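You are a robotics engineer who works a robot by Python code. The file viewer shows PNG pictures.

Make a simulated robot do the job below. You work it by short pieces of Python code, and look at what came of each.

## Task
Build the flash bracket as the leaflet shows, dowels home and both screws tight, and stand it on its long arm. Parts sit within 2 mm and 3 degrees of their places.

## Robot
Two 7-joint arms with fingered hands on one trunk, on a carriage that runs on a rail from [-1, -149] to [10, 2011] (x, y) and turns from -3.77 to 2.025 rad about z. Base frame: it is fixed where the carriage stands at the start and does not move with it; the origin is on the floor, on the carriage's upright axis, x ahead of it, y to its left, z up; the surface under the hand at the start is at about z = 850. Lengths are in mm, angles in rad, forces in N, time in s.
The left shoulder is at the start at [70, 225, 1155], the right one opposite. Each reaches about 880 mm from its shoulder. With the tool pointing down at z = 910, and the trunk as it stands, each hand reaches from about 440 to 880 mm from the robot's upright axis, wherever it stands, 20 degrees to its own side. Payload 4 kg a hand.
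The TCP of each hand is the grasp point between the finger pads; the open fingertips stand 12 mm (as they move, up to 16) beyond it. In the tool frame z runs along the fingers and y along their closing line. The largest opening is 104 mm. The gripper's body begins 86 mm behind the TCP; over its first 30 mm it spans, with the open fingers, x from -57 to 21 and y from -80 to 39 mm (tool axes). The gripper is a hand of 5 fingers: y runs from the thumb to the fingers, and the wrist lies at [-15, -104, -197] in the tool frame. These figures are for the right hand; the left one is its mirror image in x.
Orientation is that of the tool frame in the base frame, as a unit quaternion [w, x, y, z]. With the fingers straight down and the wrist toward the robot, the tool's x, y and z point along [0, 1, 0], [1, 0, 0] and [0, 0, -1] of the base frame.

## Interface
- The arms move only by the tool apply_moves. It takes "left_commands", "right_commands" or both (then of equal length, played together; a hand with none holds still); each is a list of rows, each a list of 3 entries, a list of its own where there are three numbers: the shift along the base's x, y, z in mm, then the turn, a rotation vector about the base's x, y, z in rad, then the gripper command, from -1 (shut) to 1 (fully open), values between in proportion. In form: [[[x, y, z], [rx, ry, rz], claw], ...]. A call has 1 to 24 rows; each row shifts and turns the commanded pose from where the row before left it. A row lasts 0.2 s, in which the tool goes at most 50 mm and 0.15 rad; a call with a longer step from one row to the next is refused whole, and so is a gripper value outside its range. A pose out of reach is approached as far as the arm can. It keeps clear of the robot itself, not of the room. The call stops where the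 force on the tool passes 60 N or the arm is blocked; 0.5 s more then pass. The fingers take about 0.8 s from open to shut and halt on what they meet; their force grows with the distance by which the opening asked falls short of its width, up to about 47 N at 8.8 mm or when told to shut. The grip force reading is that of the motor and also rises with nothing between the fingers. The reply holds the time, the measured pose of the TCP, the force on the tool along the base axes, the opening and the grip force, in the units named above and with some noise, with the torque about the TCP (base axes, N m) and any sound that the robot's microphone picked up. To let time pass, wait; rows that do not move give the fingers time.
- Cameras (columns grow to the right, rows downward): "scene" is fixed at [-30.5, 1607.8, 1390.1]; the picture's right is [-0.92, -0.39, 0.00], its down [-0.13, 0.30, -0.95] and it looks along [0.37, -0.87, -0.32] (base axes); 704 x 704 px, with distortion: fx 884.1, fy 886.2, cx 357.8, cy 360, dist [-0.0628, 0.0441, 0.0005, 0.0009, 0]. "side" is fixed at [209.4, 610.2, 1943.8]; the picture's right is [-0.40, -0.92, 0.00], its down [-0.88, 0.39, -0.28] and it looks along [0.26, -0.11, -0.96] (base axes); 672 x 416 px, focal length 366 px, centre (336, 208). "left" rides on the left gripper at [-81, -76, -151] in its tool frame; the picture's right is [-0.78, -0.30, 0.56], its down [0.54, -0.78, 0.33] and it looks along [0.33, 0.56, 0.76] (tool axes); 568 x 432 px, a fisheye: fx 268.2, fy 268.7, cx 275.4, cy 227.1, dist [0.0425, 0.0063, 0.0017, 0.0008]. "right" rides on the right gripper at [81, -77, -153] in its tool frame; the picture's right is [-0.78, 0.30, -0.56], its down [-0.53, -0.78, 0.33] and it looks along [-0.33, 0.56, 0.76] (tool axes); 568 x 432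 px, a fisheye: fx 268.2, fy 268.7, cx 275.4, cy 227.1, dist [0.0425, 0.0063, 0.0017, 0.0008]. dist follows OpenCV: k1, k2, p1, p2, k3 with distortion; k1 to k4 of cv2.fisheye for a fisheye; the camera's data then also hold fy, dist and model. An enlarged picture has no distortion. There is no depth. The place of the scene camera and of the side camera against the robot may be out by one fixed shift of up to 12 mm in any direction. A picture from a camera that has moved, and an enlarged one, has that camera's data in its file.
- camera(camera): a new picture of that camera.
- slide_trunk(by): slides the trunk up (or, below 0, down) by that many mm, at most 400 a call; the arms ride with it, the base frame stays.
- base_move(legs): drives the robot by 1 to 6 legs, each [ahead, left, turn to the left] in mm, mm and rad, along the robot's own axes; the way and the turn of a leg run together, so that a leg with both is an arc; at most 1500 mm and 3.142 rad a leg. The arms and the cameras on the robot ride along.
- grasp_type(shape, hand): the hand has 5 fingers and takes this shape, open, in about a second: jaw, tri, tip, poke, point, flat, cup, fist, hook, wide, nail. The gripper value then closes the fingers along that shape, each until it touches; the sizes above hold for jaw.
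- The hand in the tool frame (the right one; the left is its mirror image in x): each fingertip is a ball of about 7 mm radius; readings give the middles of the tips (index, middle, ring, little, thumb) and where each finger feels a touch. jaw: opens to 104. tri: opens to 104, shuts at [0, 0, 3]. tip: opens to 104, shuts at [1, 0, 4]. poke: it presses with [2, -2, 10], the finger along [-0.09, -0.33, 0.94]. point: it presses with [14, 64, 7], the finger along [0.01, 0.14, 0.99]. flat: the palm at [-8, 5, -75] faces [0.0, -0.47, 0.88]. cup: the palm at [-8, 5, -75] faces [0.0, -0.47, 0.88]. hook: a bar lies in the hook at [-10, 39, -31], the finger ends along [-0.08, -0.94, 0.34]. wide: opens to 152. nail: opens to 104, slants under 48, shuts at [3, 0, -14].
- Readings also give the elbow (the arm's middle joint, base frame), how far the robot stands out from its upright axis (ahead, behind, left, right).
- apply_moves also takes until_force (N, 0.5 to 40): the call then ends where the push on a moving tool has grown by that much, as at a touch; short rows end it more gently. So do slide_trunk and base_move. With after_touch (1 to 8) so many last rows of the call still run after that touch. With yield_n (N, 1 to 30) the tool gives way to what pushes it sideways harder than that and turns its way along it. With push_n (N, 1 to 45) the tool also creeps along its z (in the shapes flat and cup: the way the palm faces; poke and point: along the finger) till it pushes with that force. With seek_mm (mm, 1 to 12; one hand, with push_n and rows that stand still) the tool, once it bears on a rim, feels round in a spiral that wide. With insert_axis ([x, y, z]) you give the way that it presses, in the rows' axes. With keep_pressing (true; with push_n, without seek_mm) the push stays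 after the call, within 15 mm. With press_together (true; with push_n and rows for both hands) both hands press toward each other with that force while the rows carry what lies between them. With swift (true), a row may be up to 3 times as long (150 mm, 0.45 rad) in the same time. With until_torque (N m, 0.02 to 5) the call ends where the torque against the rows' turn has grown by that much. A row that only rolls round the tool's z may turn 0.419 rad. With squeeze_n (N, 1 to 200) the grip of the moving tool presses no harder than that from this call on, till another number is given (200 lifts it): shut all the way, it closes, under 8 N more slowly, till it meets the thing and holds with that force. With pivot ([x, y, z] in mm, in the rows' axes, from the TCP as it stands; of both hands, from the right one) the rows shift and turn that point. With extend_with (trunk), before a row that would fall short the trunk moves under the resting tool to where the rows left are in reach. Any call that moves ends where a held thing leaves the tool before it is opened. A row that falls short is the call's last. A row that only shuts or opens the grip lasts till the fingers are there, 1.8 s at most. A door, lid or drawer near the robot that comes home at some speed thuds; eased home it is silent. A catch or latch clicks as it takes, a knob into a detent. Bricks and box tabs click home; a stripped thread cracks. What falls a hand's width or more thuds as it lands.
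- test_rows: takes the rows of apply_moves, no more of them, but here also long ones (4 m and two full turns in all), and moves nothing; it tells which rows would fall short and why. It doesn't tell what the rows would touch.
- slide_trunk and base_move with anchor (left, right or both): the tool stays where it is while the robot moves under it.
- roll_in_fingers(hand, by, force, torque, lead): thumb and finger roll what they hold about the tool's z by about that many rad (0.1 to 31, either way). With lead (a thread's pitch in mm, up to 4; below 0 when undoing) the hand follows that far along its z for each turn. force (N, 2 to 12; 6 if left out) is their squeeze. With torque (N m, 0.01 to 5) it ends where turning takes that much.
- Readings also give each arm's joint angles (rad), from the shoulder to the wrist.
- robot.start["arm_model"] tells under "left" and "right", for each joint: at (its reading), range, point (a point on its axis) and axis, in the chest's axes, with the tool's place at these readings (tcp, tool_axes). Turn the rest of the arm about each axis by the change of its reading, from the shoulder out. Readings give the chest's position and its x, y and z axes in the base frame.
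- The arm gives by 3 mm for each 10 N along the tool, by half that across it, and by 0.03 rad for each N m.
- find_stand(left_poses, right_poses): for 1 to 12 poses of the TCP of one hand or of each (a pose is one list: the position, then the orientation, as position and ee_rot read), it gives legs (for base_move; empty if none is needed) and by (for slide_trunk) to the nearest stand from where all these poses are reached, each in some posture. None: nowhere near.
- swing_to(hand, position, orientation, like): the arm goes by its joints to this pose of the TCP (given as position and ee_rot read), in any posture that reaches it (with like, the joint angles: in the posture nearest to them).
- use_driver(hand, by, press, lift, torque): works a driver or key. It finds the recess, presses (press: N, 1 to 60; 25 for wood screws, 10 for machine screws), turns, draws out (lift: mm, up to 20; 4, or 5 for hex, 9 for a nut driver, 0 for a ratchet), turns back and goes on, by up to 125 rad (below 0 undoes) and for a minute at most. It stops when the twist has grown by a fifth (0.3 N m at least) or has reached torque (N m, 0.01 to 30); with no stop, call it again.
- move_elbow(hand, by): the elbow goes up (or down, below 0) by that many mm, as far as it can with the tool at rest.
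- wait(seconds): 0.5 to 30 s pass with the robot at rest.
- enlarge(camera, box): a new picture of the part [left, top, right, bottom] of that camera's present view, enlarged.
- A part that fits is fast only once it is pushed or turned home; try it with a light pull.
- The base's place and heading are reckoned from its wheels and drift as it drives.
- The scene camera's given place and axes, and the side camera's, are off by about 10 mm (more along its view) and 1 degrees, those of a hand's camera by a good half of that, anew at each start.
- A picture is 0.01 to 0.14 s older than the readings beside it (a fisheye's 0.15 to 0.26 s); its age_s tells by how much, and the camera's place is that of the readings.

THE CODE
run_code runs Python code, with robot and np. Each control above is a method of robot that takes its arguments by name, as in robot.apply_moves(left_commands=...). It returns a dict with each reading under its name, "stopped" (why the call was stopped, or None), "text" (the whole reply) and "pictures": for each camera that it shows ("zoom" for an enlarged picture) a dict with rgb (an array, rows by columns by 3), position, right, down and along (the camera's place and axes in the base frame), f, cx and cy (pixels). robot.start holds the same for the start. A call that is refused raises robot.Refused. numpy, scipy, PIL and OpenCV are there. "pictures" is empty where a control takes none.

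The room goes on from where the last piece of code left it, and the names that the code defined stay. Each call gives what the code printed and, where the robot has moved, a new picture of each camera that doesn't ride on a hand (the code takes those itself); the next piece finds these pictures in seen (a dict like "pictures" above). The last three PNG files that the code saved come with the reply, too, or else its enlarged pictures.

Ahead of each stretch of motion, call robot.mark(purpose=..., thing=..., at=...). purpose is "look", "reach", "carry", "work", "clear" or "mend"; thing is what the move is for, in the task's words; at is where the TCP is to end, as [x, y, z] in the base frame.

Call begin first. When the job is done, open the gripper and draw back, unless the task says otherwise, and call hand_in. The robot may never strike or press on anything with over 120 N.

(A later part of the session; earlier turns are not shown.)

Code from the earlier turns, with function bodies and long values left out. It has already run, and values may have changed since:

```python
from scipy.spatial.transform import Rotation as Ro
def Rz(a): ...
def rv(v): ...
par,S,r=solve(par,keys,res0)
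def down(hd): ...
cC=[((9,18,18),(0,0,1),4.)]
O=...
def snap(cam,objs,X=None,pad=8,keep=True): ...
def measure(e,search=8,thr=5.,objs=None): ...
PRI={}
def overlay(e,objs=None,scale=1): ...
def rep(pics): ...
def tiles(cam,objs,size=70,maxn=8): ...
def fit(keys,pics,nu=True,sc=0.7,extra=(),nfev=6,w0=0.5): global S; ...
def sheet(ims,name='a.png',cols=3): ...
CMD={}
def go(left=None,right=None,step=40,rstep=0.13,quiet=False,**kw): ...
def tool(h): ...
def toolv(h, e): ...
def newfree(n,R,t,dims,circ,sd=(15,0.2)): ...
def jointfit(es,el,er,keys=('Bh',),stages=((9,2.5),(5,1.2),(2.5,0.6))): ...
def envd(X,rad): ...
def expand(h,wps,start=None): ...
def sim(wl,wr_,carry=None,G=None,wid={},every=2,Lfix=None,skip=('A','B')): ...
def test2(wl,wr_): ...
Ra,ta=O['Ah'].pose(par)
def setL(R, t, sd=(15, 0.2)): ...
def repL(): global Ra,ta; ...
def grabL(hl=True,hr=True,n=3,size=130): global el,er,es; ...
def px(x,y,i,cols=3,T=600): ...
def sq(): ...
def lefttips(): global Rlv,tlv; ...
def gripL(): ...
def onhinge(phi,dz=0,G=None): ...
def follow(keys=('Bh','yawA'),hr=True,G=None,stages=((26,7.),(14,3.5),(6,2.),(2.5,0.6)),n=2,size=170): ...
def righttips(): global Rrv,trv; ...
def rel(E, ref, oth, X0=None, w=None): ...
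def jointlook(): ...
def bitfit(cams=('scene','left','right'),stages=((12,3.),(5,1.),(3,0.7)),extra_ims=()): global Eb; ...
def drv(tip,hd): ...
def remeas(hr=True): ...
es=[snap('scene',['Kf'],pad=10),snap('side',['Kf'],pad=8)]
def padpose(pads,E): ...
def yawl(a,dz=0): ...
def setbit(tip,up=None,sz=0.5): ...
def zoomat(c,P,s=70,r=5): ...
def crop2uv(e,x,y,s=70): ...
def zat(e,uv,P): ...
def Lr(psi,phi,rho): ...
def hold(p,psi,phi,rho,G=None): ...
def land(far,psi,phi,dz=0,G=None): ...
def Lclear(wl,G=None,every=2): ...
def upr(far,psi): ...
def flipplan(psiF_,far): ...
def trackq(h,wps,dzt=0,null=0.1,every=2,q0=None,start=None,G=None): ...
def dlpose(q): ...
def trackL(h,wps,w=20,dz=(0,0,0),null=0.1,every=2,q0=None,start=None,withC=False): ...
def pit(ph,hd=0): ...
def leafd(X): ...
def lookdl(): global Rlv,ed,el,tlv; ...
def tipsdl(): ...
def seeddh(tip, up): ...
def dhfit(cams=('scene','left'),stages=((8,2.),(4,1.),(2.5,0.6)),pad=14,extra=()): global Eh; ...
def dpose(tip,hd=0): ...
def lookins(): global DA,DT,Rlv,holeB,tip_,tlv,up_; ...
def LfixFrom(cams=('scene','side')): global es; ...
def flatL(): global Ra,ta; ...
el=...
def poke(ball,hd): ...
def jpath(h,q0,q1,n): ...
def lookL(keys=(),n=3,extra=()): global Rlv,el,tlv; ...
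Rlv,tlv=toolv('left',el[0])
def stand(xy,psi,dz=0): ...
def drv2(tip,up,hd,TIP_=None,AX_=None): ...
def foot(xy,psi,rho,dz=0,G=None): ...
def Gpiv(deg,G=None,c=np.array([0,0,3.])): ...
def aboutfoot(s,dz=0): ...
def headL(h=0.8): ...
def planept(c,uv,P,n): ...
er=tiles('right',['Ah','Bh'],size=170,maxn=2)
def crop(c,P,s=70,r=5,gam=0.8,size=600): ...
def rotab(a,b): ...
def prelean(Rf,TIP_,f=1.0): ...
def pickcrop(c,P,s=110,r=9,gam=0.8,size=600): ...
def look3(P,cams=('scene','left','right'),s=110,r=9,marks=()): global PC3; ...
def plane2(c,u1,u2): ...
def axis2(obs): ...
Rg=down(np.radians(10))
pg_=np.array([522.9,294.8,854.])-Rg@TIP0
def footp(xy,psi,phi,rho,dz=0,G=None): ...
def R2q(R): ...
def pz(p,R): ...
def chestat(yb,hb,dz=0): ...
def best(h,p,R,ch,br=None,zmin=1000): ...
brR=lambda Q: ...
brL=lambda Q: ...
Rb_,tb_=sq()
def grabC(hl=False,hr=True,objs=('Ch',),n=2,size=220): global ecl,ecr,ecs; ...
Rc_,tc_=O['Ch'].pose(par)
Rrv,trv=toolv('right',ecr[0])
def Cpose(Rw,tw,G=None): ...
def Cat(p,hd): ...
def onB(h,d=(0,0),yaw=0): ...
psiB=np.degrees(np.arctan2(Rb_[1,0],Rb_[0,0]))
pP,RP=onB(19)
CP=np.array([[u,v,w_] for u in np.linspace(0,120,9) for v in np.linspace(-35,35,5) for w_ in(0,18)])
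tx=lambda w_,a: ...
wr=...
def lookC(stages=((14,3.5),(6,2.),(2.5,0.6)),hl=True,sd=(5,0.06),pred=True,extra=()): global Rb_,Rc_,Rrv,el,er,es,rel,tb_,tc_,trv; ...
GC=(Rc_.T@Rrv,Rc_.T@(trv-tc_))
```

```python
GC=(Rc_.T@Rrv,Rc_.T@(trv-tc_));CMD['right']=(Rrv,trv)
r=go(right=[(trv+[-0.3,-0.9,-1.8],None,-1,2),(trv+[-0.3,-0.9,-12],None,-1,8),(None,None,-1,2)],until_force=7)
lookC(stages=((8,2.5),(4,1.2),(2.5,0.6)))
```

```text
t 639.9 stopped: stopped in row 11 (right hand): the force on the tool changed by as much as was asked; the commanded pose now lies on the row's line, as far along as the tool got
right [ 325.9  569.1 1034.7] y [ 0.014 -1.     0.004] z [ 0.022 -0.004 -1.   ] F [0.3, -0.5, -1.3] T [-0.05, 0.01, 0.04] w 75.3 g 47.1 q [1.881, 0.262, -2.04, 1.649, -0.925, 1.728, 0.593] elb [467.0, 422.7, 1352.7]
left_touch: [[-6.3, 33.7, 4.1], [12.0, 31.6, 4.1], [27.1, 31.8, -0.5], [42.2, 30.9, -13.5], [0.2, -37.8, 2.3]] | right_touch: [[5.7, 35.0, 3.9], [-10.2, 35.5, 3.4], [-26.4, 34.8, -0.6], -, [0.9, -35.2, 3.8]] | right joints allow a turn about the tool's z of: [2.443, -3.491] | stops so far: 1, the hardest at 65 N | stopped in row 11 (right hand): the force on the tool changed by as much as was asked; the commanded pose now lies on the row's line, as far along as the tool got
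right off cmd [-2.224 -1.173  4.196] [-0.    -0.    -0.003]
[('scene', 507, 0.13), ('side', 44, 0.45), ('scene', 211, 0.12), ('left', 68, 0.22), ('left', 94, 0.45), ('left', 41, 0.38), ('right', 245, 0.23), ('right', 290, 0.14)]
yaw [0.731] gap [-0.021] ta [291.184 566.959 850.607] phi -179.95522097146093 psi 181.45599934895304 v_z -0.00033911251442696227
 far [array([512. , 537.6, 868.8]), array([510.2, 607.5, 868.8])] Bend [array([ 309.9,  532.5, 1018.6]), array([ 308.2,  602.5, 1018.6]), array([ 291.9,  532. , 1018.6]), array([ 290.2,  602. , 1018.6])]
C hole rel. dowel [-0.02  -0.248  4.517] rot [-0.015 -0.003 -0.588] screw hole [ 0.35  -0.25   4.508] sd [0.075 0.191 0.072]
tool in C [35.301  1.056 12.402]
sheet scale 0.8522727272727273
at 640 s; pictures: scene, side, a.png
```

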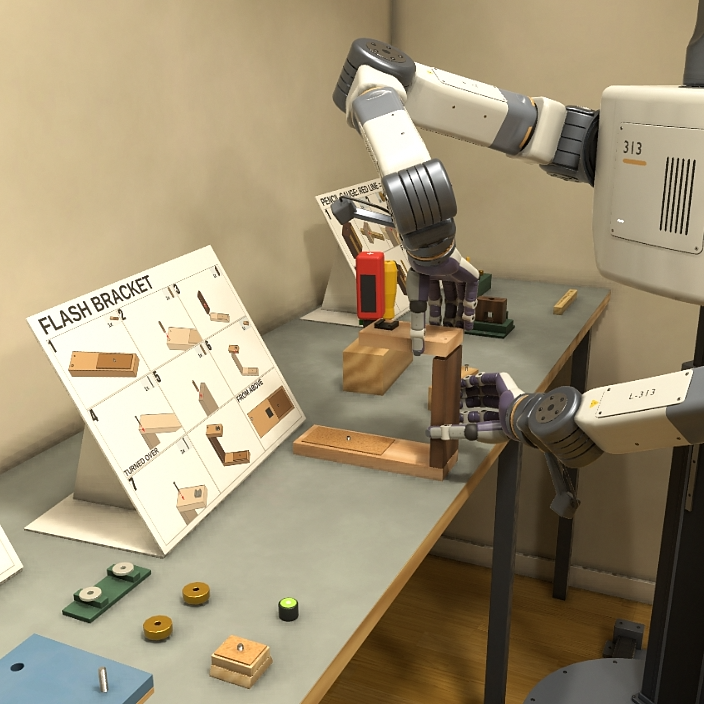

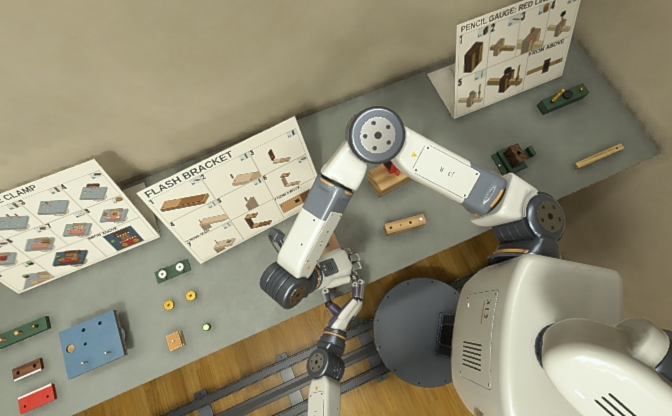

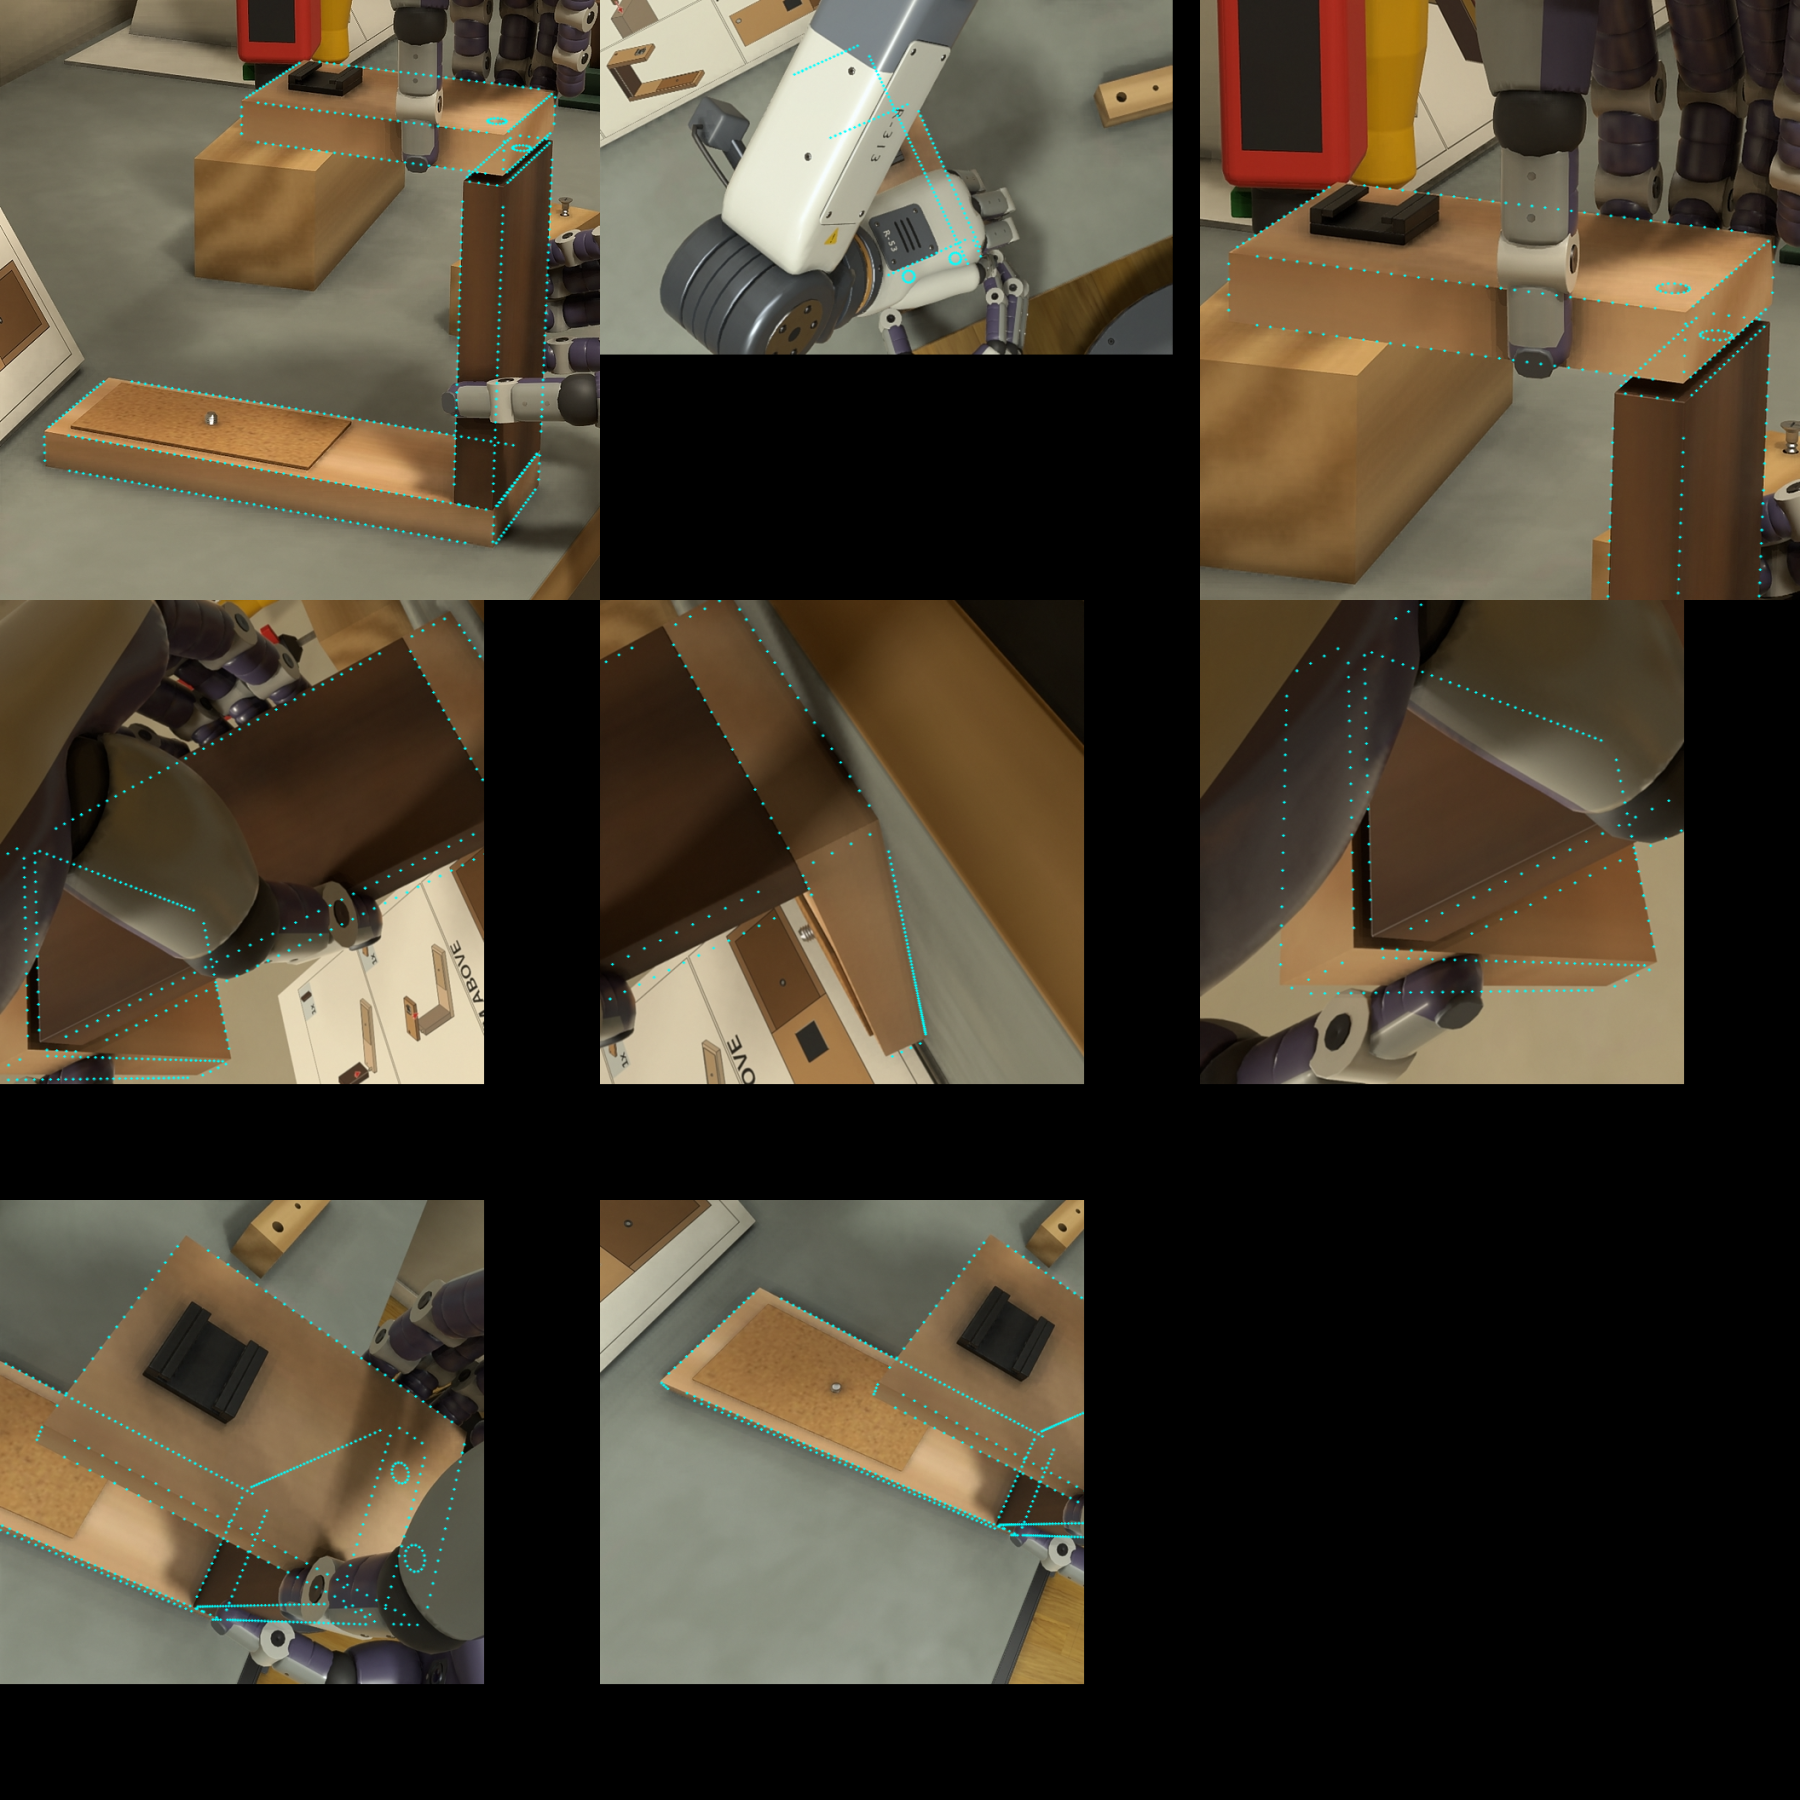

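```python
GC=(Rc_.T@Rrv,Rc_.T@(trv-tc_));CMD['right']=(Rrv,trv)
robot.mark(purpose='work',thing='short arm on its dowel',at=[float(x) for x in onB(0)[0]])
p_,R_=onB(4.5,d=rel[0][:2],yaw=0.1)
r=go(right=[(p_,R_,-1,2),(None,None,-1,10)],push_n=24)
lookC(stages=((14,3.5),(6,2.),(2.5,0.6)))
```

```text
t 642.5 stopped: None
right [ 325.1  567.9 1029.4] y [ 0.026 -1.     0.002] z [ 0.024 -0.002 -1.   ] F [0.9, -1.9, 22.4] T [-0.06, 0.05, 0.17] w 74.1 g 47.1 q [1.866, 0.257, -2.044, 1.641, -0.942, 1.726, 0.581] elb [466.8, 424.8, 1343.4]
left_mean force: [1.52, 2.4, 0.57] | left_touch: [[-5.4, 33.2, 4.3], [11.5, 32.0, 4.2], [27.1, 31.4, -0.1], [42.0, 30.8, -14.7], [0.0, -38.3, 2.0]] | right_mean force: [1.37, -1.14, 20.33] | right_touch: [[5.5, 36.1, 3.7], [-11.2, 35.7, 3.1], [-27.8, 35.1, 0.5], -, [1.4, -33.9, 3.9]] | right joints allow a turn about the tool's z of: [2.443, -3.491] | stops so far: 1, the hardest at 65 N
right off cmd [-0.711 -0.178 -4.696] [-0.002 -0.002 -0.002]
[('scene', 508, 0.11), ('side', 38, 0.69), ('scene', 208, 0.19), ('left', 74, 0.32), ('left', 97, 0.52), ('left', 45, 0.34), ('right', 255, 0.14), ('right', 287, 0.14)]
yaw [0.731] gap [-0.021] ta [291.163 566.475 850.381] phi -179.982593595077 psi 181.40963563285203 v_z -0.0012995132194916872
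 far [array([512. , 536.9, 868.5]), array([510.2, 606.9, 868.4])] Bend [array([ 310. ,  532.1, 1018.4]), array([ 308.2,  602.1, 1018.3]), array([ 292. ,  531.7, 1018.4]), array([ 290.2,  601.7, 1018.3])]
C hole rel. dowel [-0.061  0.109  0.01 ] rot [ 0.004  0.33  -0.228] screw hole [0.082 0.108 0.012] sd [0.078 0.195 0.075]
tool in C [35.385  0.973 11.07 ]
sheet scale 0.8522727272727273
at 643 s; pictures: scene, side, a.png
```

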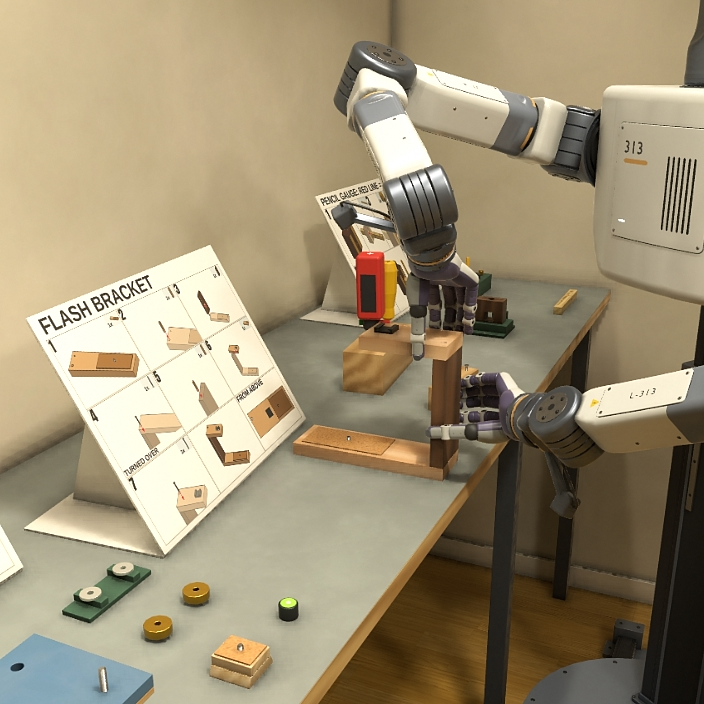

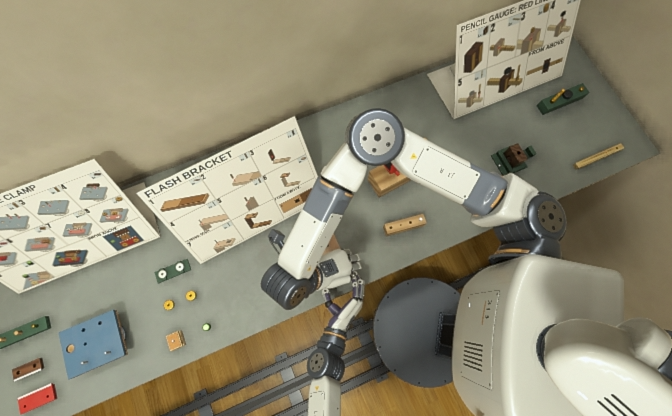

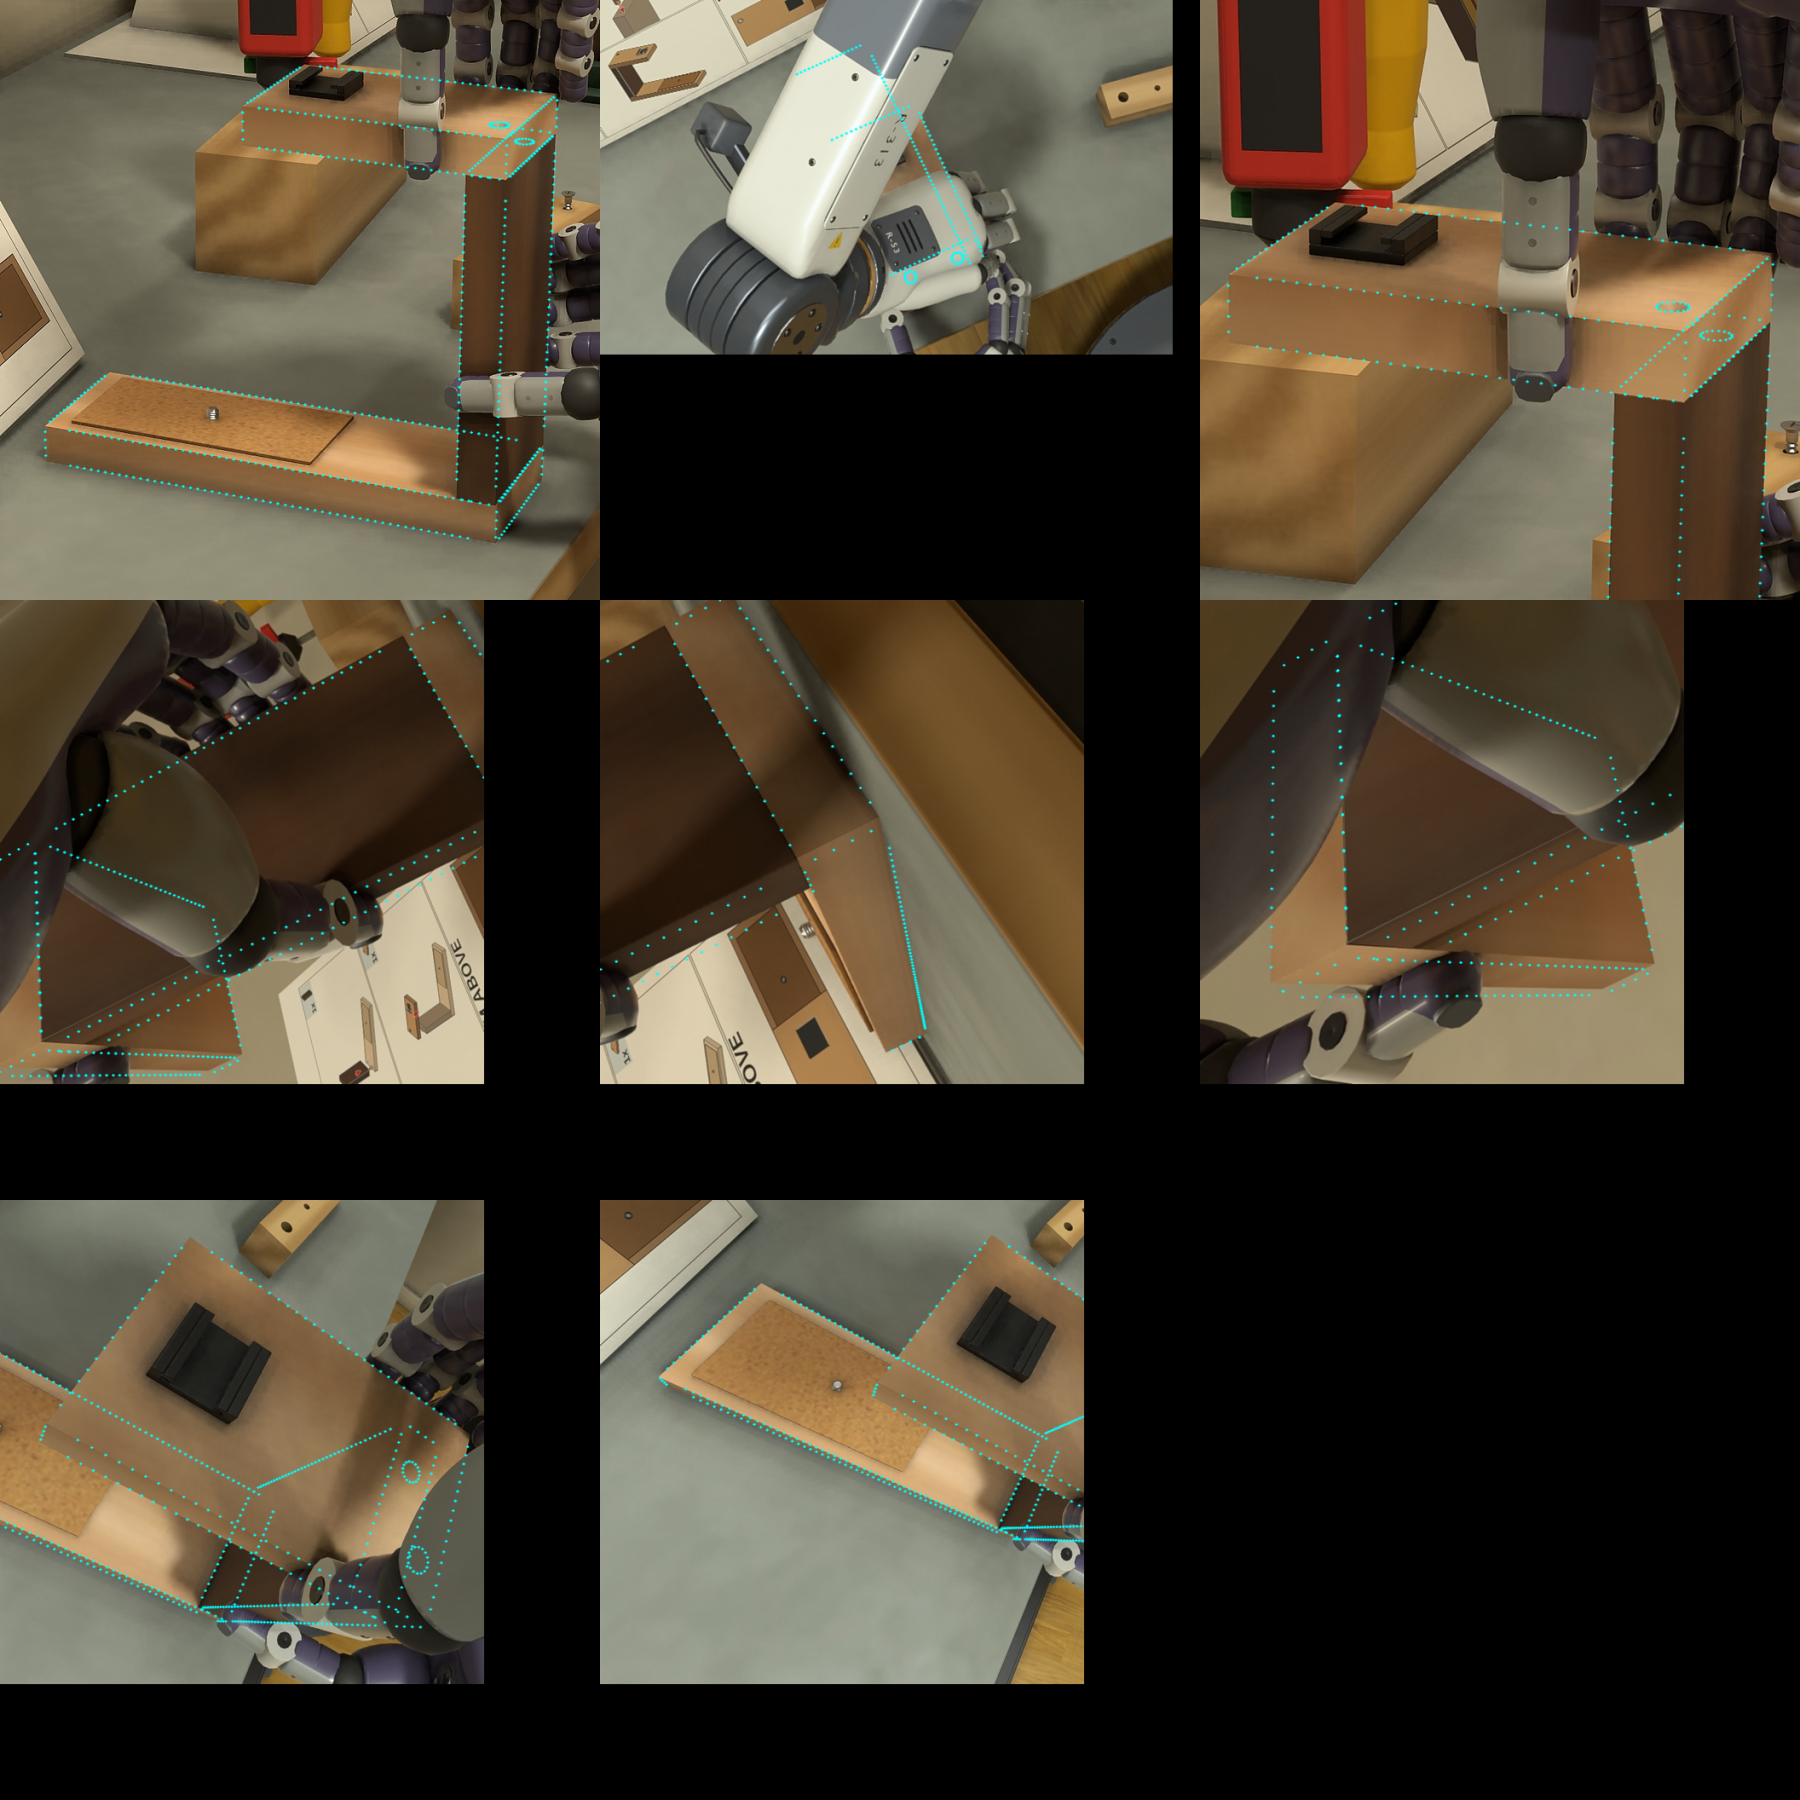

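```python
ims=[pickcrop('scene',tb_+Rb_@[9,35,168],s=170,r=14)[0],pickcrop('scene',tb_+Rb_@[0,-20,168],s=170,r=14)[0],pickcrop('left',tb_+Rb_@[0,25,168],s=170,r=14,gam=0.6)[0]]
ims+=[pickcrop('scene',tb_+Rb_@[9,35,18],s=170,r=14)[0],pickcrop('scene',tb_+Rb_@[0,-20,18],s=170,r=14)[0],pickcrop('left',tb_+Rb_@[0,25,18],s=170,r=14,gam=0.6)[0]]
sheet(ims,'a.png',3)
```

```text
at 643 s; pictures: a.png
```

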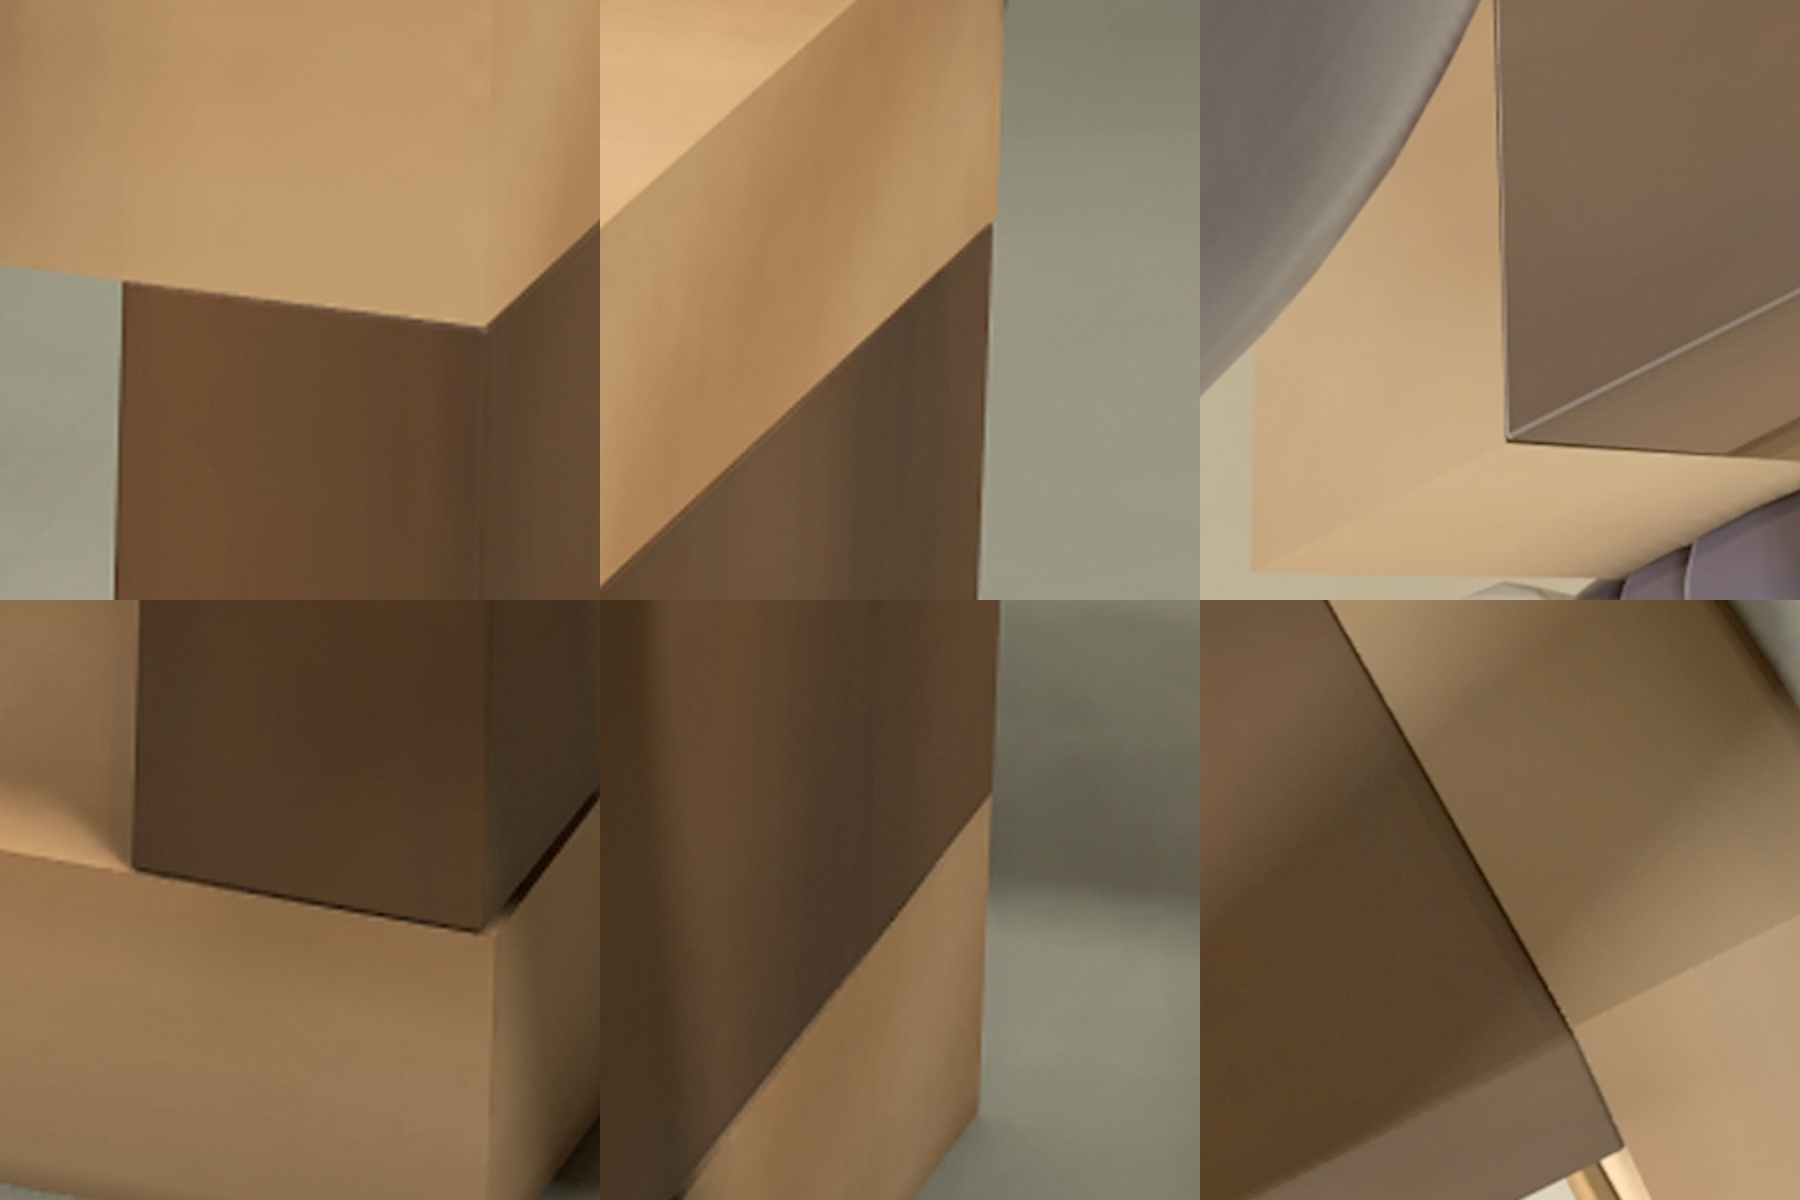

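```python
r=robot.camera(camera='right');print([k_ for k_ in r.keys()]);print(r.get('right_force'),r.get('right_position'),r.get('left_force'))
h2=tb_+Rb_@[9,18,186];print(h2)
out=[]
for dz in(0,):
  for yb in(40,70,100,130,160):
    for hb in(0.65,0.75,0.85,0.95):
        ch=chestat(yb,hb,dz);m=[best('left',tlv,Rlv,ch,brL)[0],best('right',pg_,Rg,ch,brR)[0],max(best('right',[364,275,1060.],down(np.radians(a)),ch,brR)[0] for a in(10,-30)),best('right',h2+[0,0,205],down(np.radians(50)),ch,brR)[0],best('right',h2+[0,0,150],down(np.radians(50)),ch,brR)[0]]
        out.append((round(float(min(m)),2),dz,yb,hb,np.round(m,2)))
for o_ in sorted(out,key=lambda x:-x[0])[:10]: print(o_)
```

```text
['stopped', 'text', 'taken', 'pictures']
None None None
[ 300.115  584.94  1036.36 ]
(0.35, 0, 40, 0.95, array([0.92, 0.42, 0.35, 0.47, 0.49]))
(0.34, 0, 70, 0.85, array([1.06, 0.41, 0.34, 0.41, 0.43]))
(0.32, 0, 40, 0.85, array([0.96, 0.48, 0.4 , 0.32, 0.35]))
(0.31, 0, 100, 0.75, array([1.  , 0.41, 0.31, 0.36, 0.37]))
(0.29, 0, 130, 0.65, array([0.83, 0.41, 0.29, 0.32, 0.32]))
(0.27, 0, 70, 0.75, array([1.09, 0.5 , 0.42, 0.27, 0.29]))
(0.26, 0, 70, 0.95, array([1.01, 0.33, 0.26, 0.54, 0.55]))
(0.23, 0, 100, 0.65, array([0.93, 0.49, 0.39, 0.23, 0.24]))
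(0.23, 0, 100, 0.85, array([1.08, 0.33, 0.23, 0.49, 0.5 ]))
(0.21, 0, 130, 0.75, array([0.9 , 0.32, 0.21, 0.44, 0.45]))
at 643 s; pictures: none, as the robot has not moved
```

```python
R,t=tool('right');CMD['right']=(R,t)
wr=[(t+[0,0,0.5],None,0.55,2),(t+[0,0,1],None,0.75,2),(t+[2,0,42],None,0.75,2),(np.array([400,555,1108.]),down(np.radians(-50)),0.6,6),(np.array([520,537.5,1120.]),down(np.radians(10)),0.45,8),(None,None,0.45,1)]
test2(None,wr);Q=sim(None,wr,wid={'left':70},every=3)
robot.mark(purpose='clear',thing='short arm',at=[520.,537.5,1120.])
r=go(right=wr)
```

```text
21 rows: every row is in reach
3 hands 49 Lmin z -0.0
    r [ 326.  568. 1032.] [ 1.87  0.26 -2.04  1.64 -0.94  1.73  0.58] e0 elb [ 466.  423. 1346.] L (148, 10) {}
6 hands 87 Lmin z -0.0
    r [ 328.  568. 1073.] [ 1.94  0.27 -2.01  1.64 -0.88  1.8   0.58] e0 elb [ 466.  414. 1368.] L (190, 45) {}
9 hands 127 Lmin z -0.0
    r [ 364.  562. 1090.] [ 1.98  0.33 -1.99  1.71 -1.05  1.89  0.27] e0 elb [ 475.  395. 1380.] L (206, 69) {}
12 hands 159 Lmin z -0.0
    r [ 400.  555. 1108.] [ 2.03  0.42 -1.98  1.82 -1.24  1.92 -0.06] e0 elb [ 490.  366. 1390.] L (224, 96) {}
15 hands 172 Lmin z -0.0
    r [ 445.  548. 1112.] [ 2.07  0.56 -2.    1.95 -1.51  1.87 -0.47] e0 elb [ 512.  322. 1392.] L (229, 122) {}
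18 hands 197 Lmin z -0.0
    r [ 490.  542. 1117.] [ 2.12  0.75 -2.04  2.05 -1.76  1.73 -0.9 ] e0 elb [ 534.  261. 1385.] L (233, 156) {}
21 hands 220 Lmin z -0.0
    r [ 520.  538. 1120.] [ 2.15  0.89 -2.06  2.09 -1.89  1.59 -1.22] e0 elb [ 544.  214. 1373.] L (236, 184) {}
t 647.8 stopped: None
right [ 521.   536.8 1106. ] y [0.985 0.173 0.008] z [ 0.009 -0.002 -1.   ] F [-0.4, 0.3, 0.6] T [0.01, 0.01, -0.05] w 78.2 g 0.0 q [2.215, 0.853, -2.19, 2.103, -1.885, 1.511, -1.176] elb [538.9, 221.0, 1385.9]
left_touch: [[-6.5, 33.3, 4.0], [10.9, 32.5, 4.8], [28.1, 30.9, 0.4], [41.9, 31.1, -14.0], [0.6, -38.0, 2.1]] | right joints allow a turn about the tool's z of: [4.712, -1.396] | stops so far: 1, the hardest at 65 N
right off cmd [ -1.123  -0.595 -12.421] [-0.003 -0.008 -0.001]
at 648 s; pictures: scene, side
```

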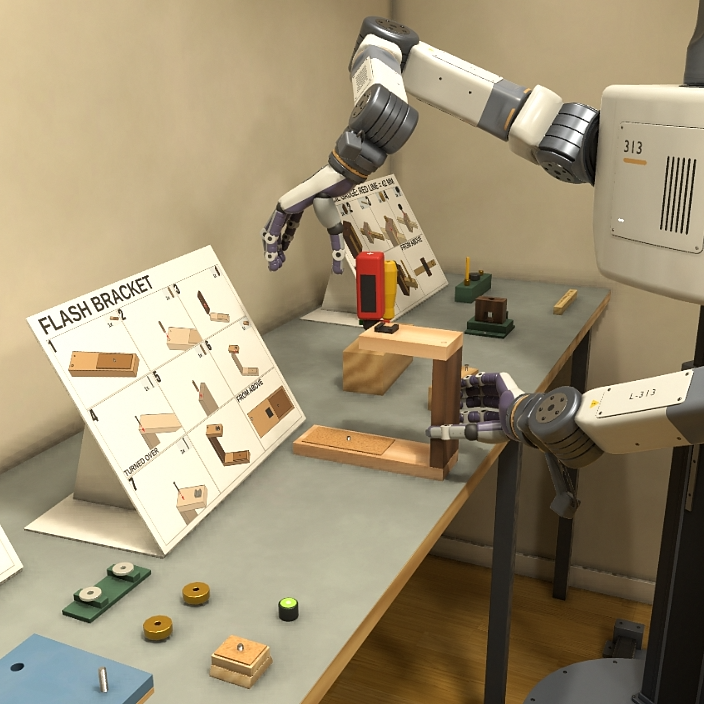

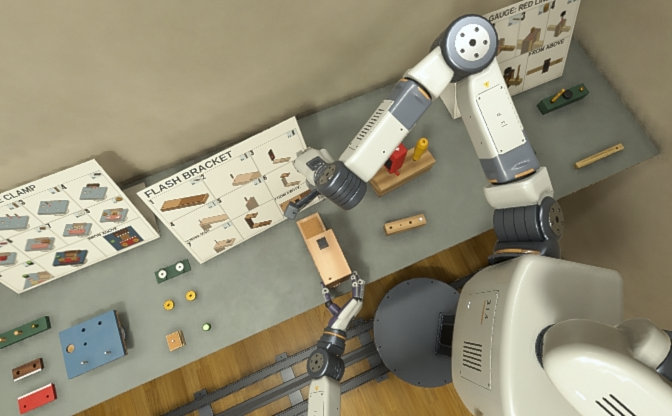

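```python
def lookU(stages=((12,3.),(6,2.),(2.5,0.6)),hl=True,hr=True,sd=(2,0.02)):
    global es,el,er,Rc_,tc_,Rb_,tb_,rel
    newfree('Ch',Rc_,tc_,(120,70,18),cC,sd);setL(Ra,ta,(3,0.02));ob=['Ah','Bh','Ch']
    es=[snap('scene',ob,pad=14),snap('side',ob,pad=12),snap('scene',['Bh','Ch'],X=np.array([tb_+Rb_@[u,v,w_] for u in(0,120) for v in(-35,35) for w_ in(140,215)]),pad=5)]
    es[1]['objs']=['Ch']
    el=(tiles('left',['Ah','Bh'],size=170,maxn=2)+tiles('left',['Ch'],size=150,maxn=1)) if hl else [];er=tiles('right',['Ch'],size=240,maxn=1) if hr else []
    for e in el+er: e['objs']=ob
    if el:
        PRI[el[0]['nu']]=(np.zeros(6),np.r_[[4.]*3,[0.01]*3])
        for s_,sc_ in((26,6.),(14,3.5),(7,2.)):
            for e in el: measure(e,s_,thr=3.5)
            fit([],el,sc=sc_,nfev=3)
    al=es+el+er
    for e in er: PRI[e['nu']]=(np.zeros(6),np.r_[[2.]*3,[0.005]*3])
    for s_,sc_ in stages:
        for x in al: measure(x,s_,thr=3.5)
        fit(['Bh','Ch'],al,sc=sc_,nfev=4)
    rep(al);repL();Rb_,tb_=sq();Rc_,tc_=O['Ch'].pose(par)
    rel=(Rb_.T@(tc_+Rc_@[9,-18,0]-tb_)-[9,-18,168],np.degrees(Ro.from_matrix(Rb_.T@Rc_).as_rotvec()))
    print('C hole rel. dowel',rel[0],'rot',rel[1],'screw hole',Rb_.T@(tc_+Rc_@[9,18,0]-tb_)-[9,18,168])
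    sheet([overlay(e) for e in al],'a.png',3)
lookU();print(par[el[0]['nu']])
```

```text
[('scene', 517, 0.11), ('side', 45, 0.07), ('scene', 221, 0.1), ('left', 187, 0.29), ('left', 125, 0.2), ('left', 119, 0.17), ('right', 80, 0.04)]
yaw [0.731] gap [-0.021] ta [291.082 566.401 850.415] phi -179.96644928986606 psi 181.5093390123929 v_z -0.00041330037035671374
 far [array([511.9, 537.2, 868.6]), array([510.1, 607.2, 868.5])] Bend [array([ 309.9,  532. , 1018.4]), array([ 308.1,  601.9, 1018.4]), array([ 291.9,  531.5, 1018.4]), array([ 290.1,  601.5, 1018.4])]
C hole rel. dowel [-0.099  0.219  0.076] rot [-0.06   0.026 -0.257] screw hole [0.062 0.219 0.039]
sheet scale 0.8522727272727273
[ 1.526  2.553 -0.356  0.001 -0.    -0.002]
at 648 s; pictures: a.png
```

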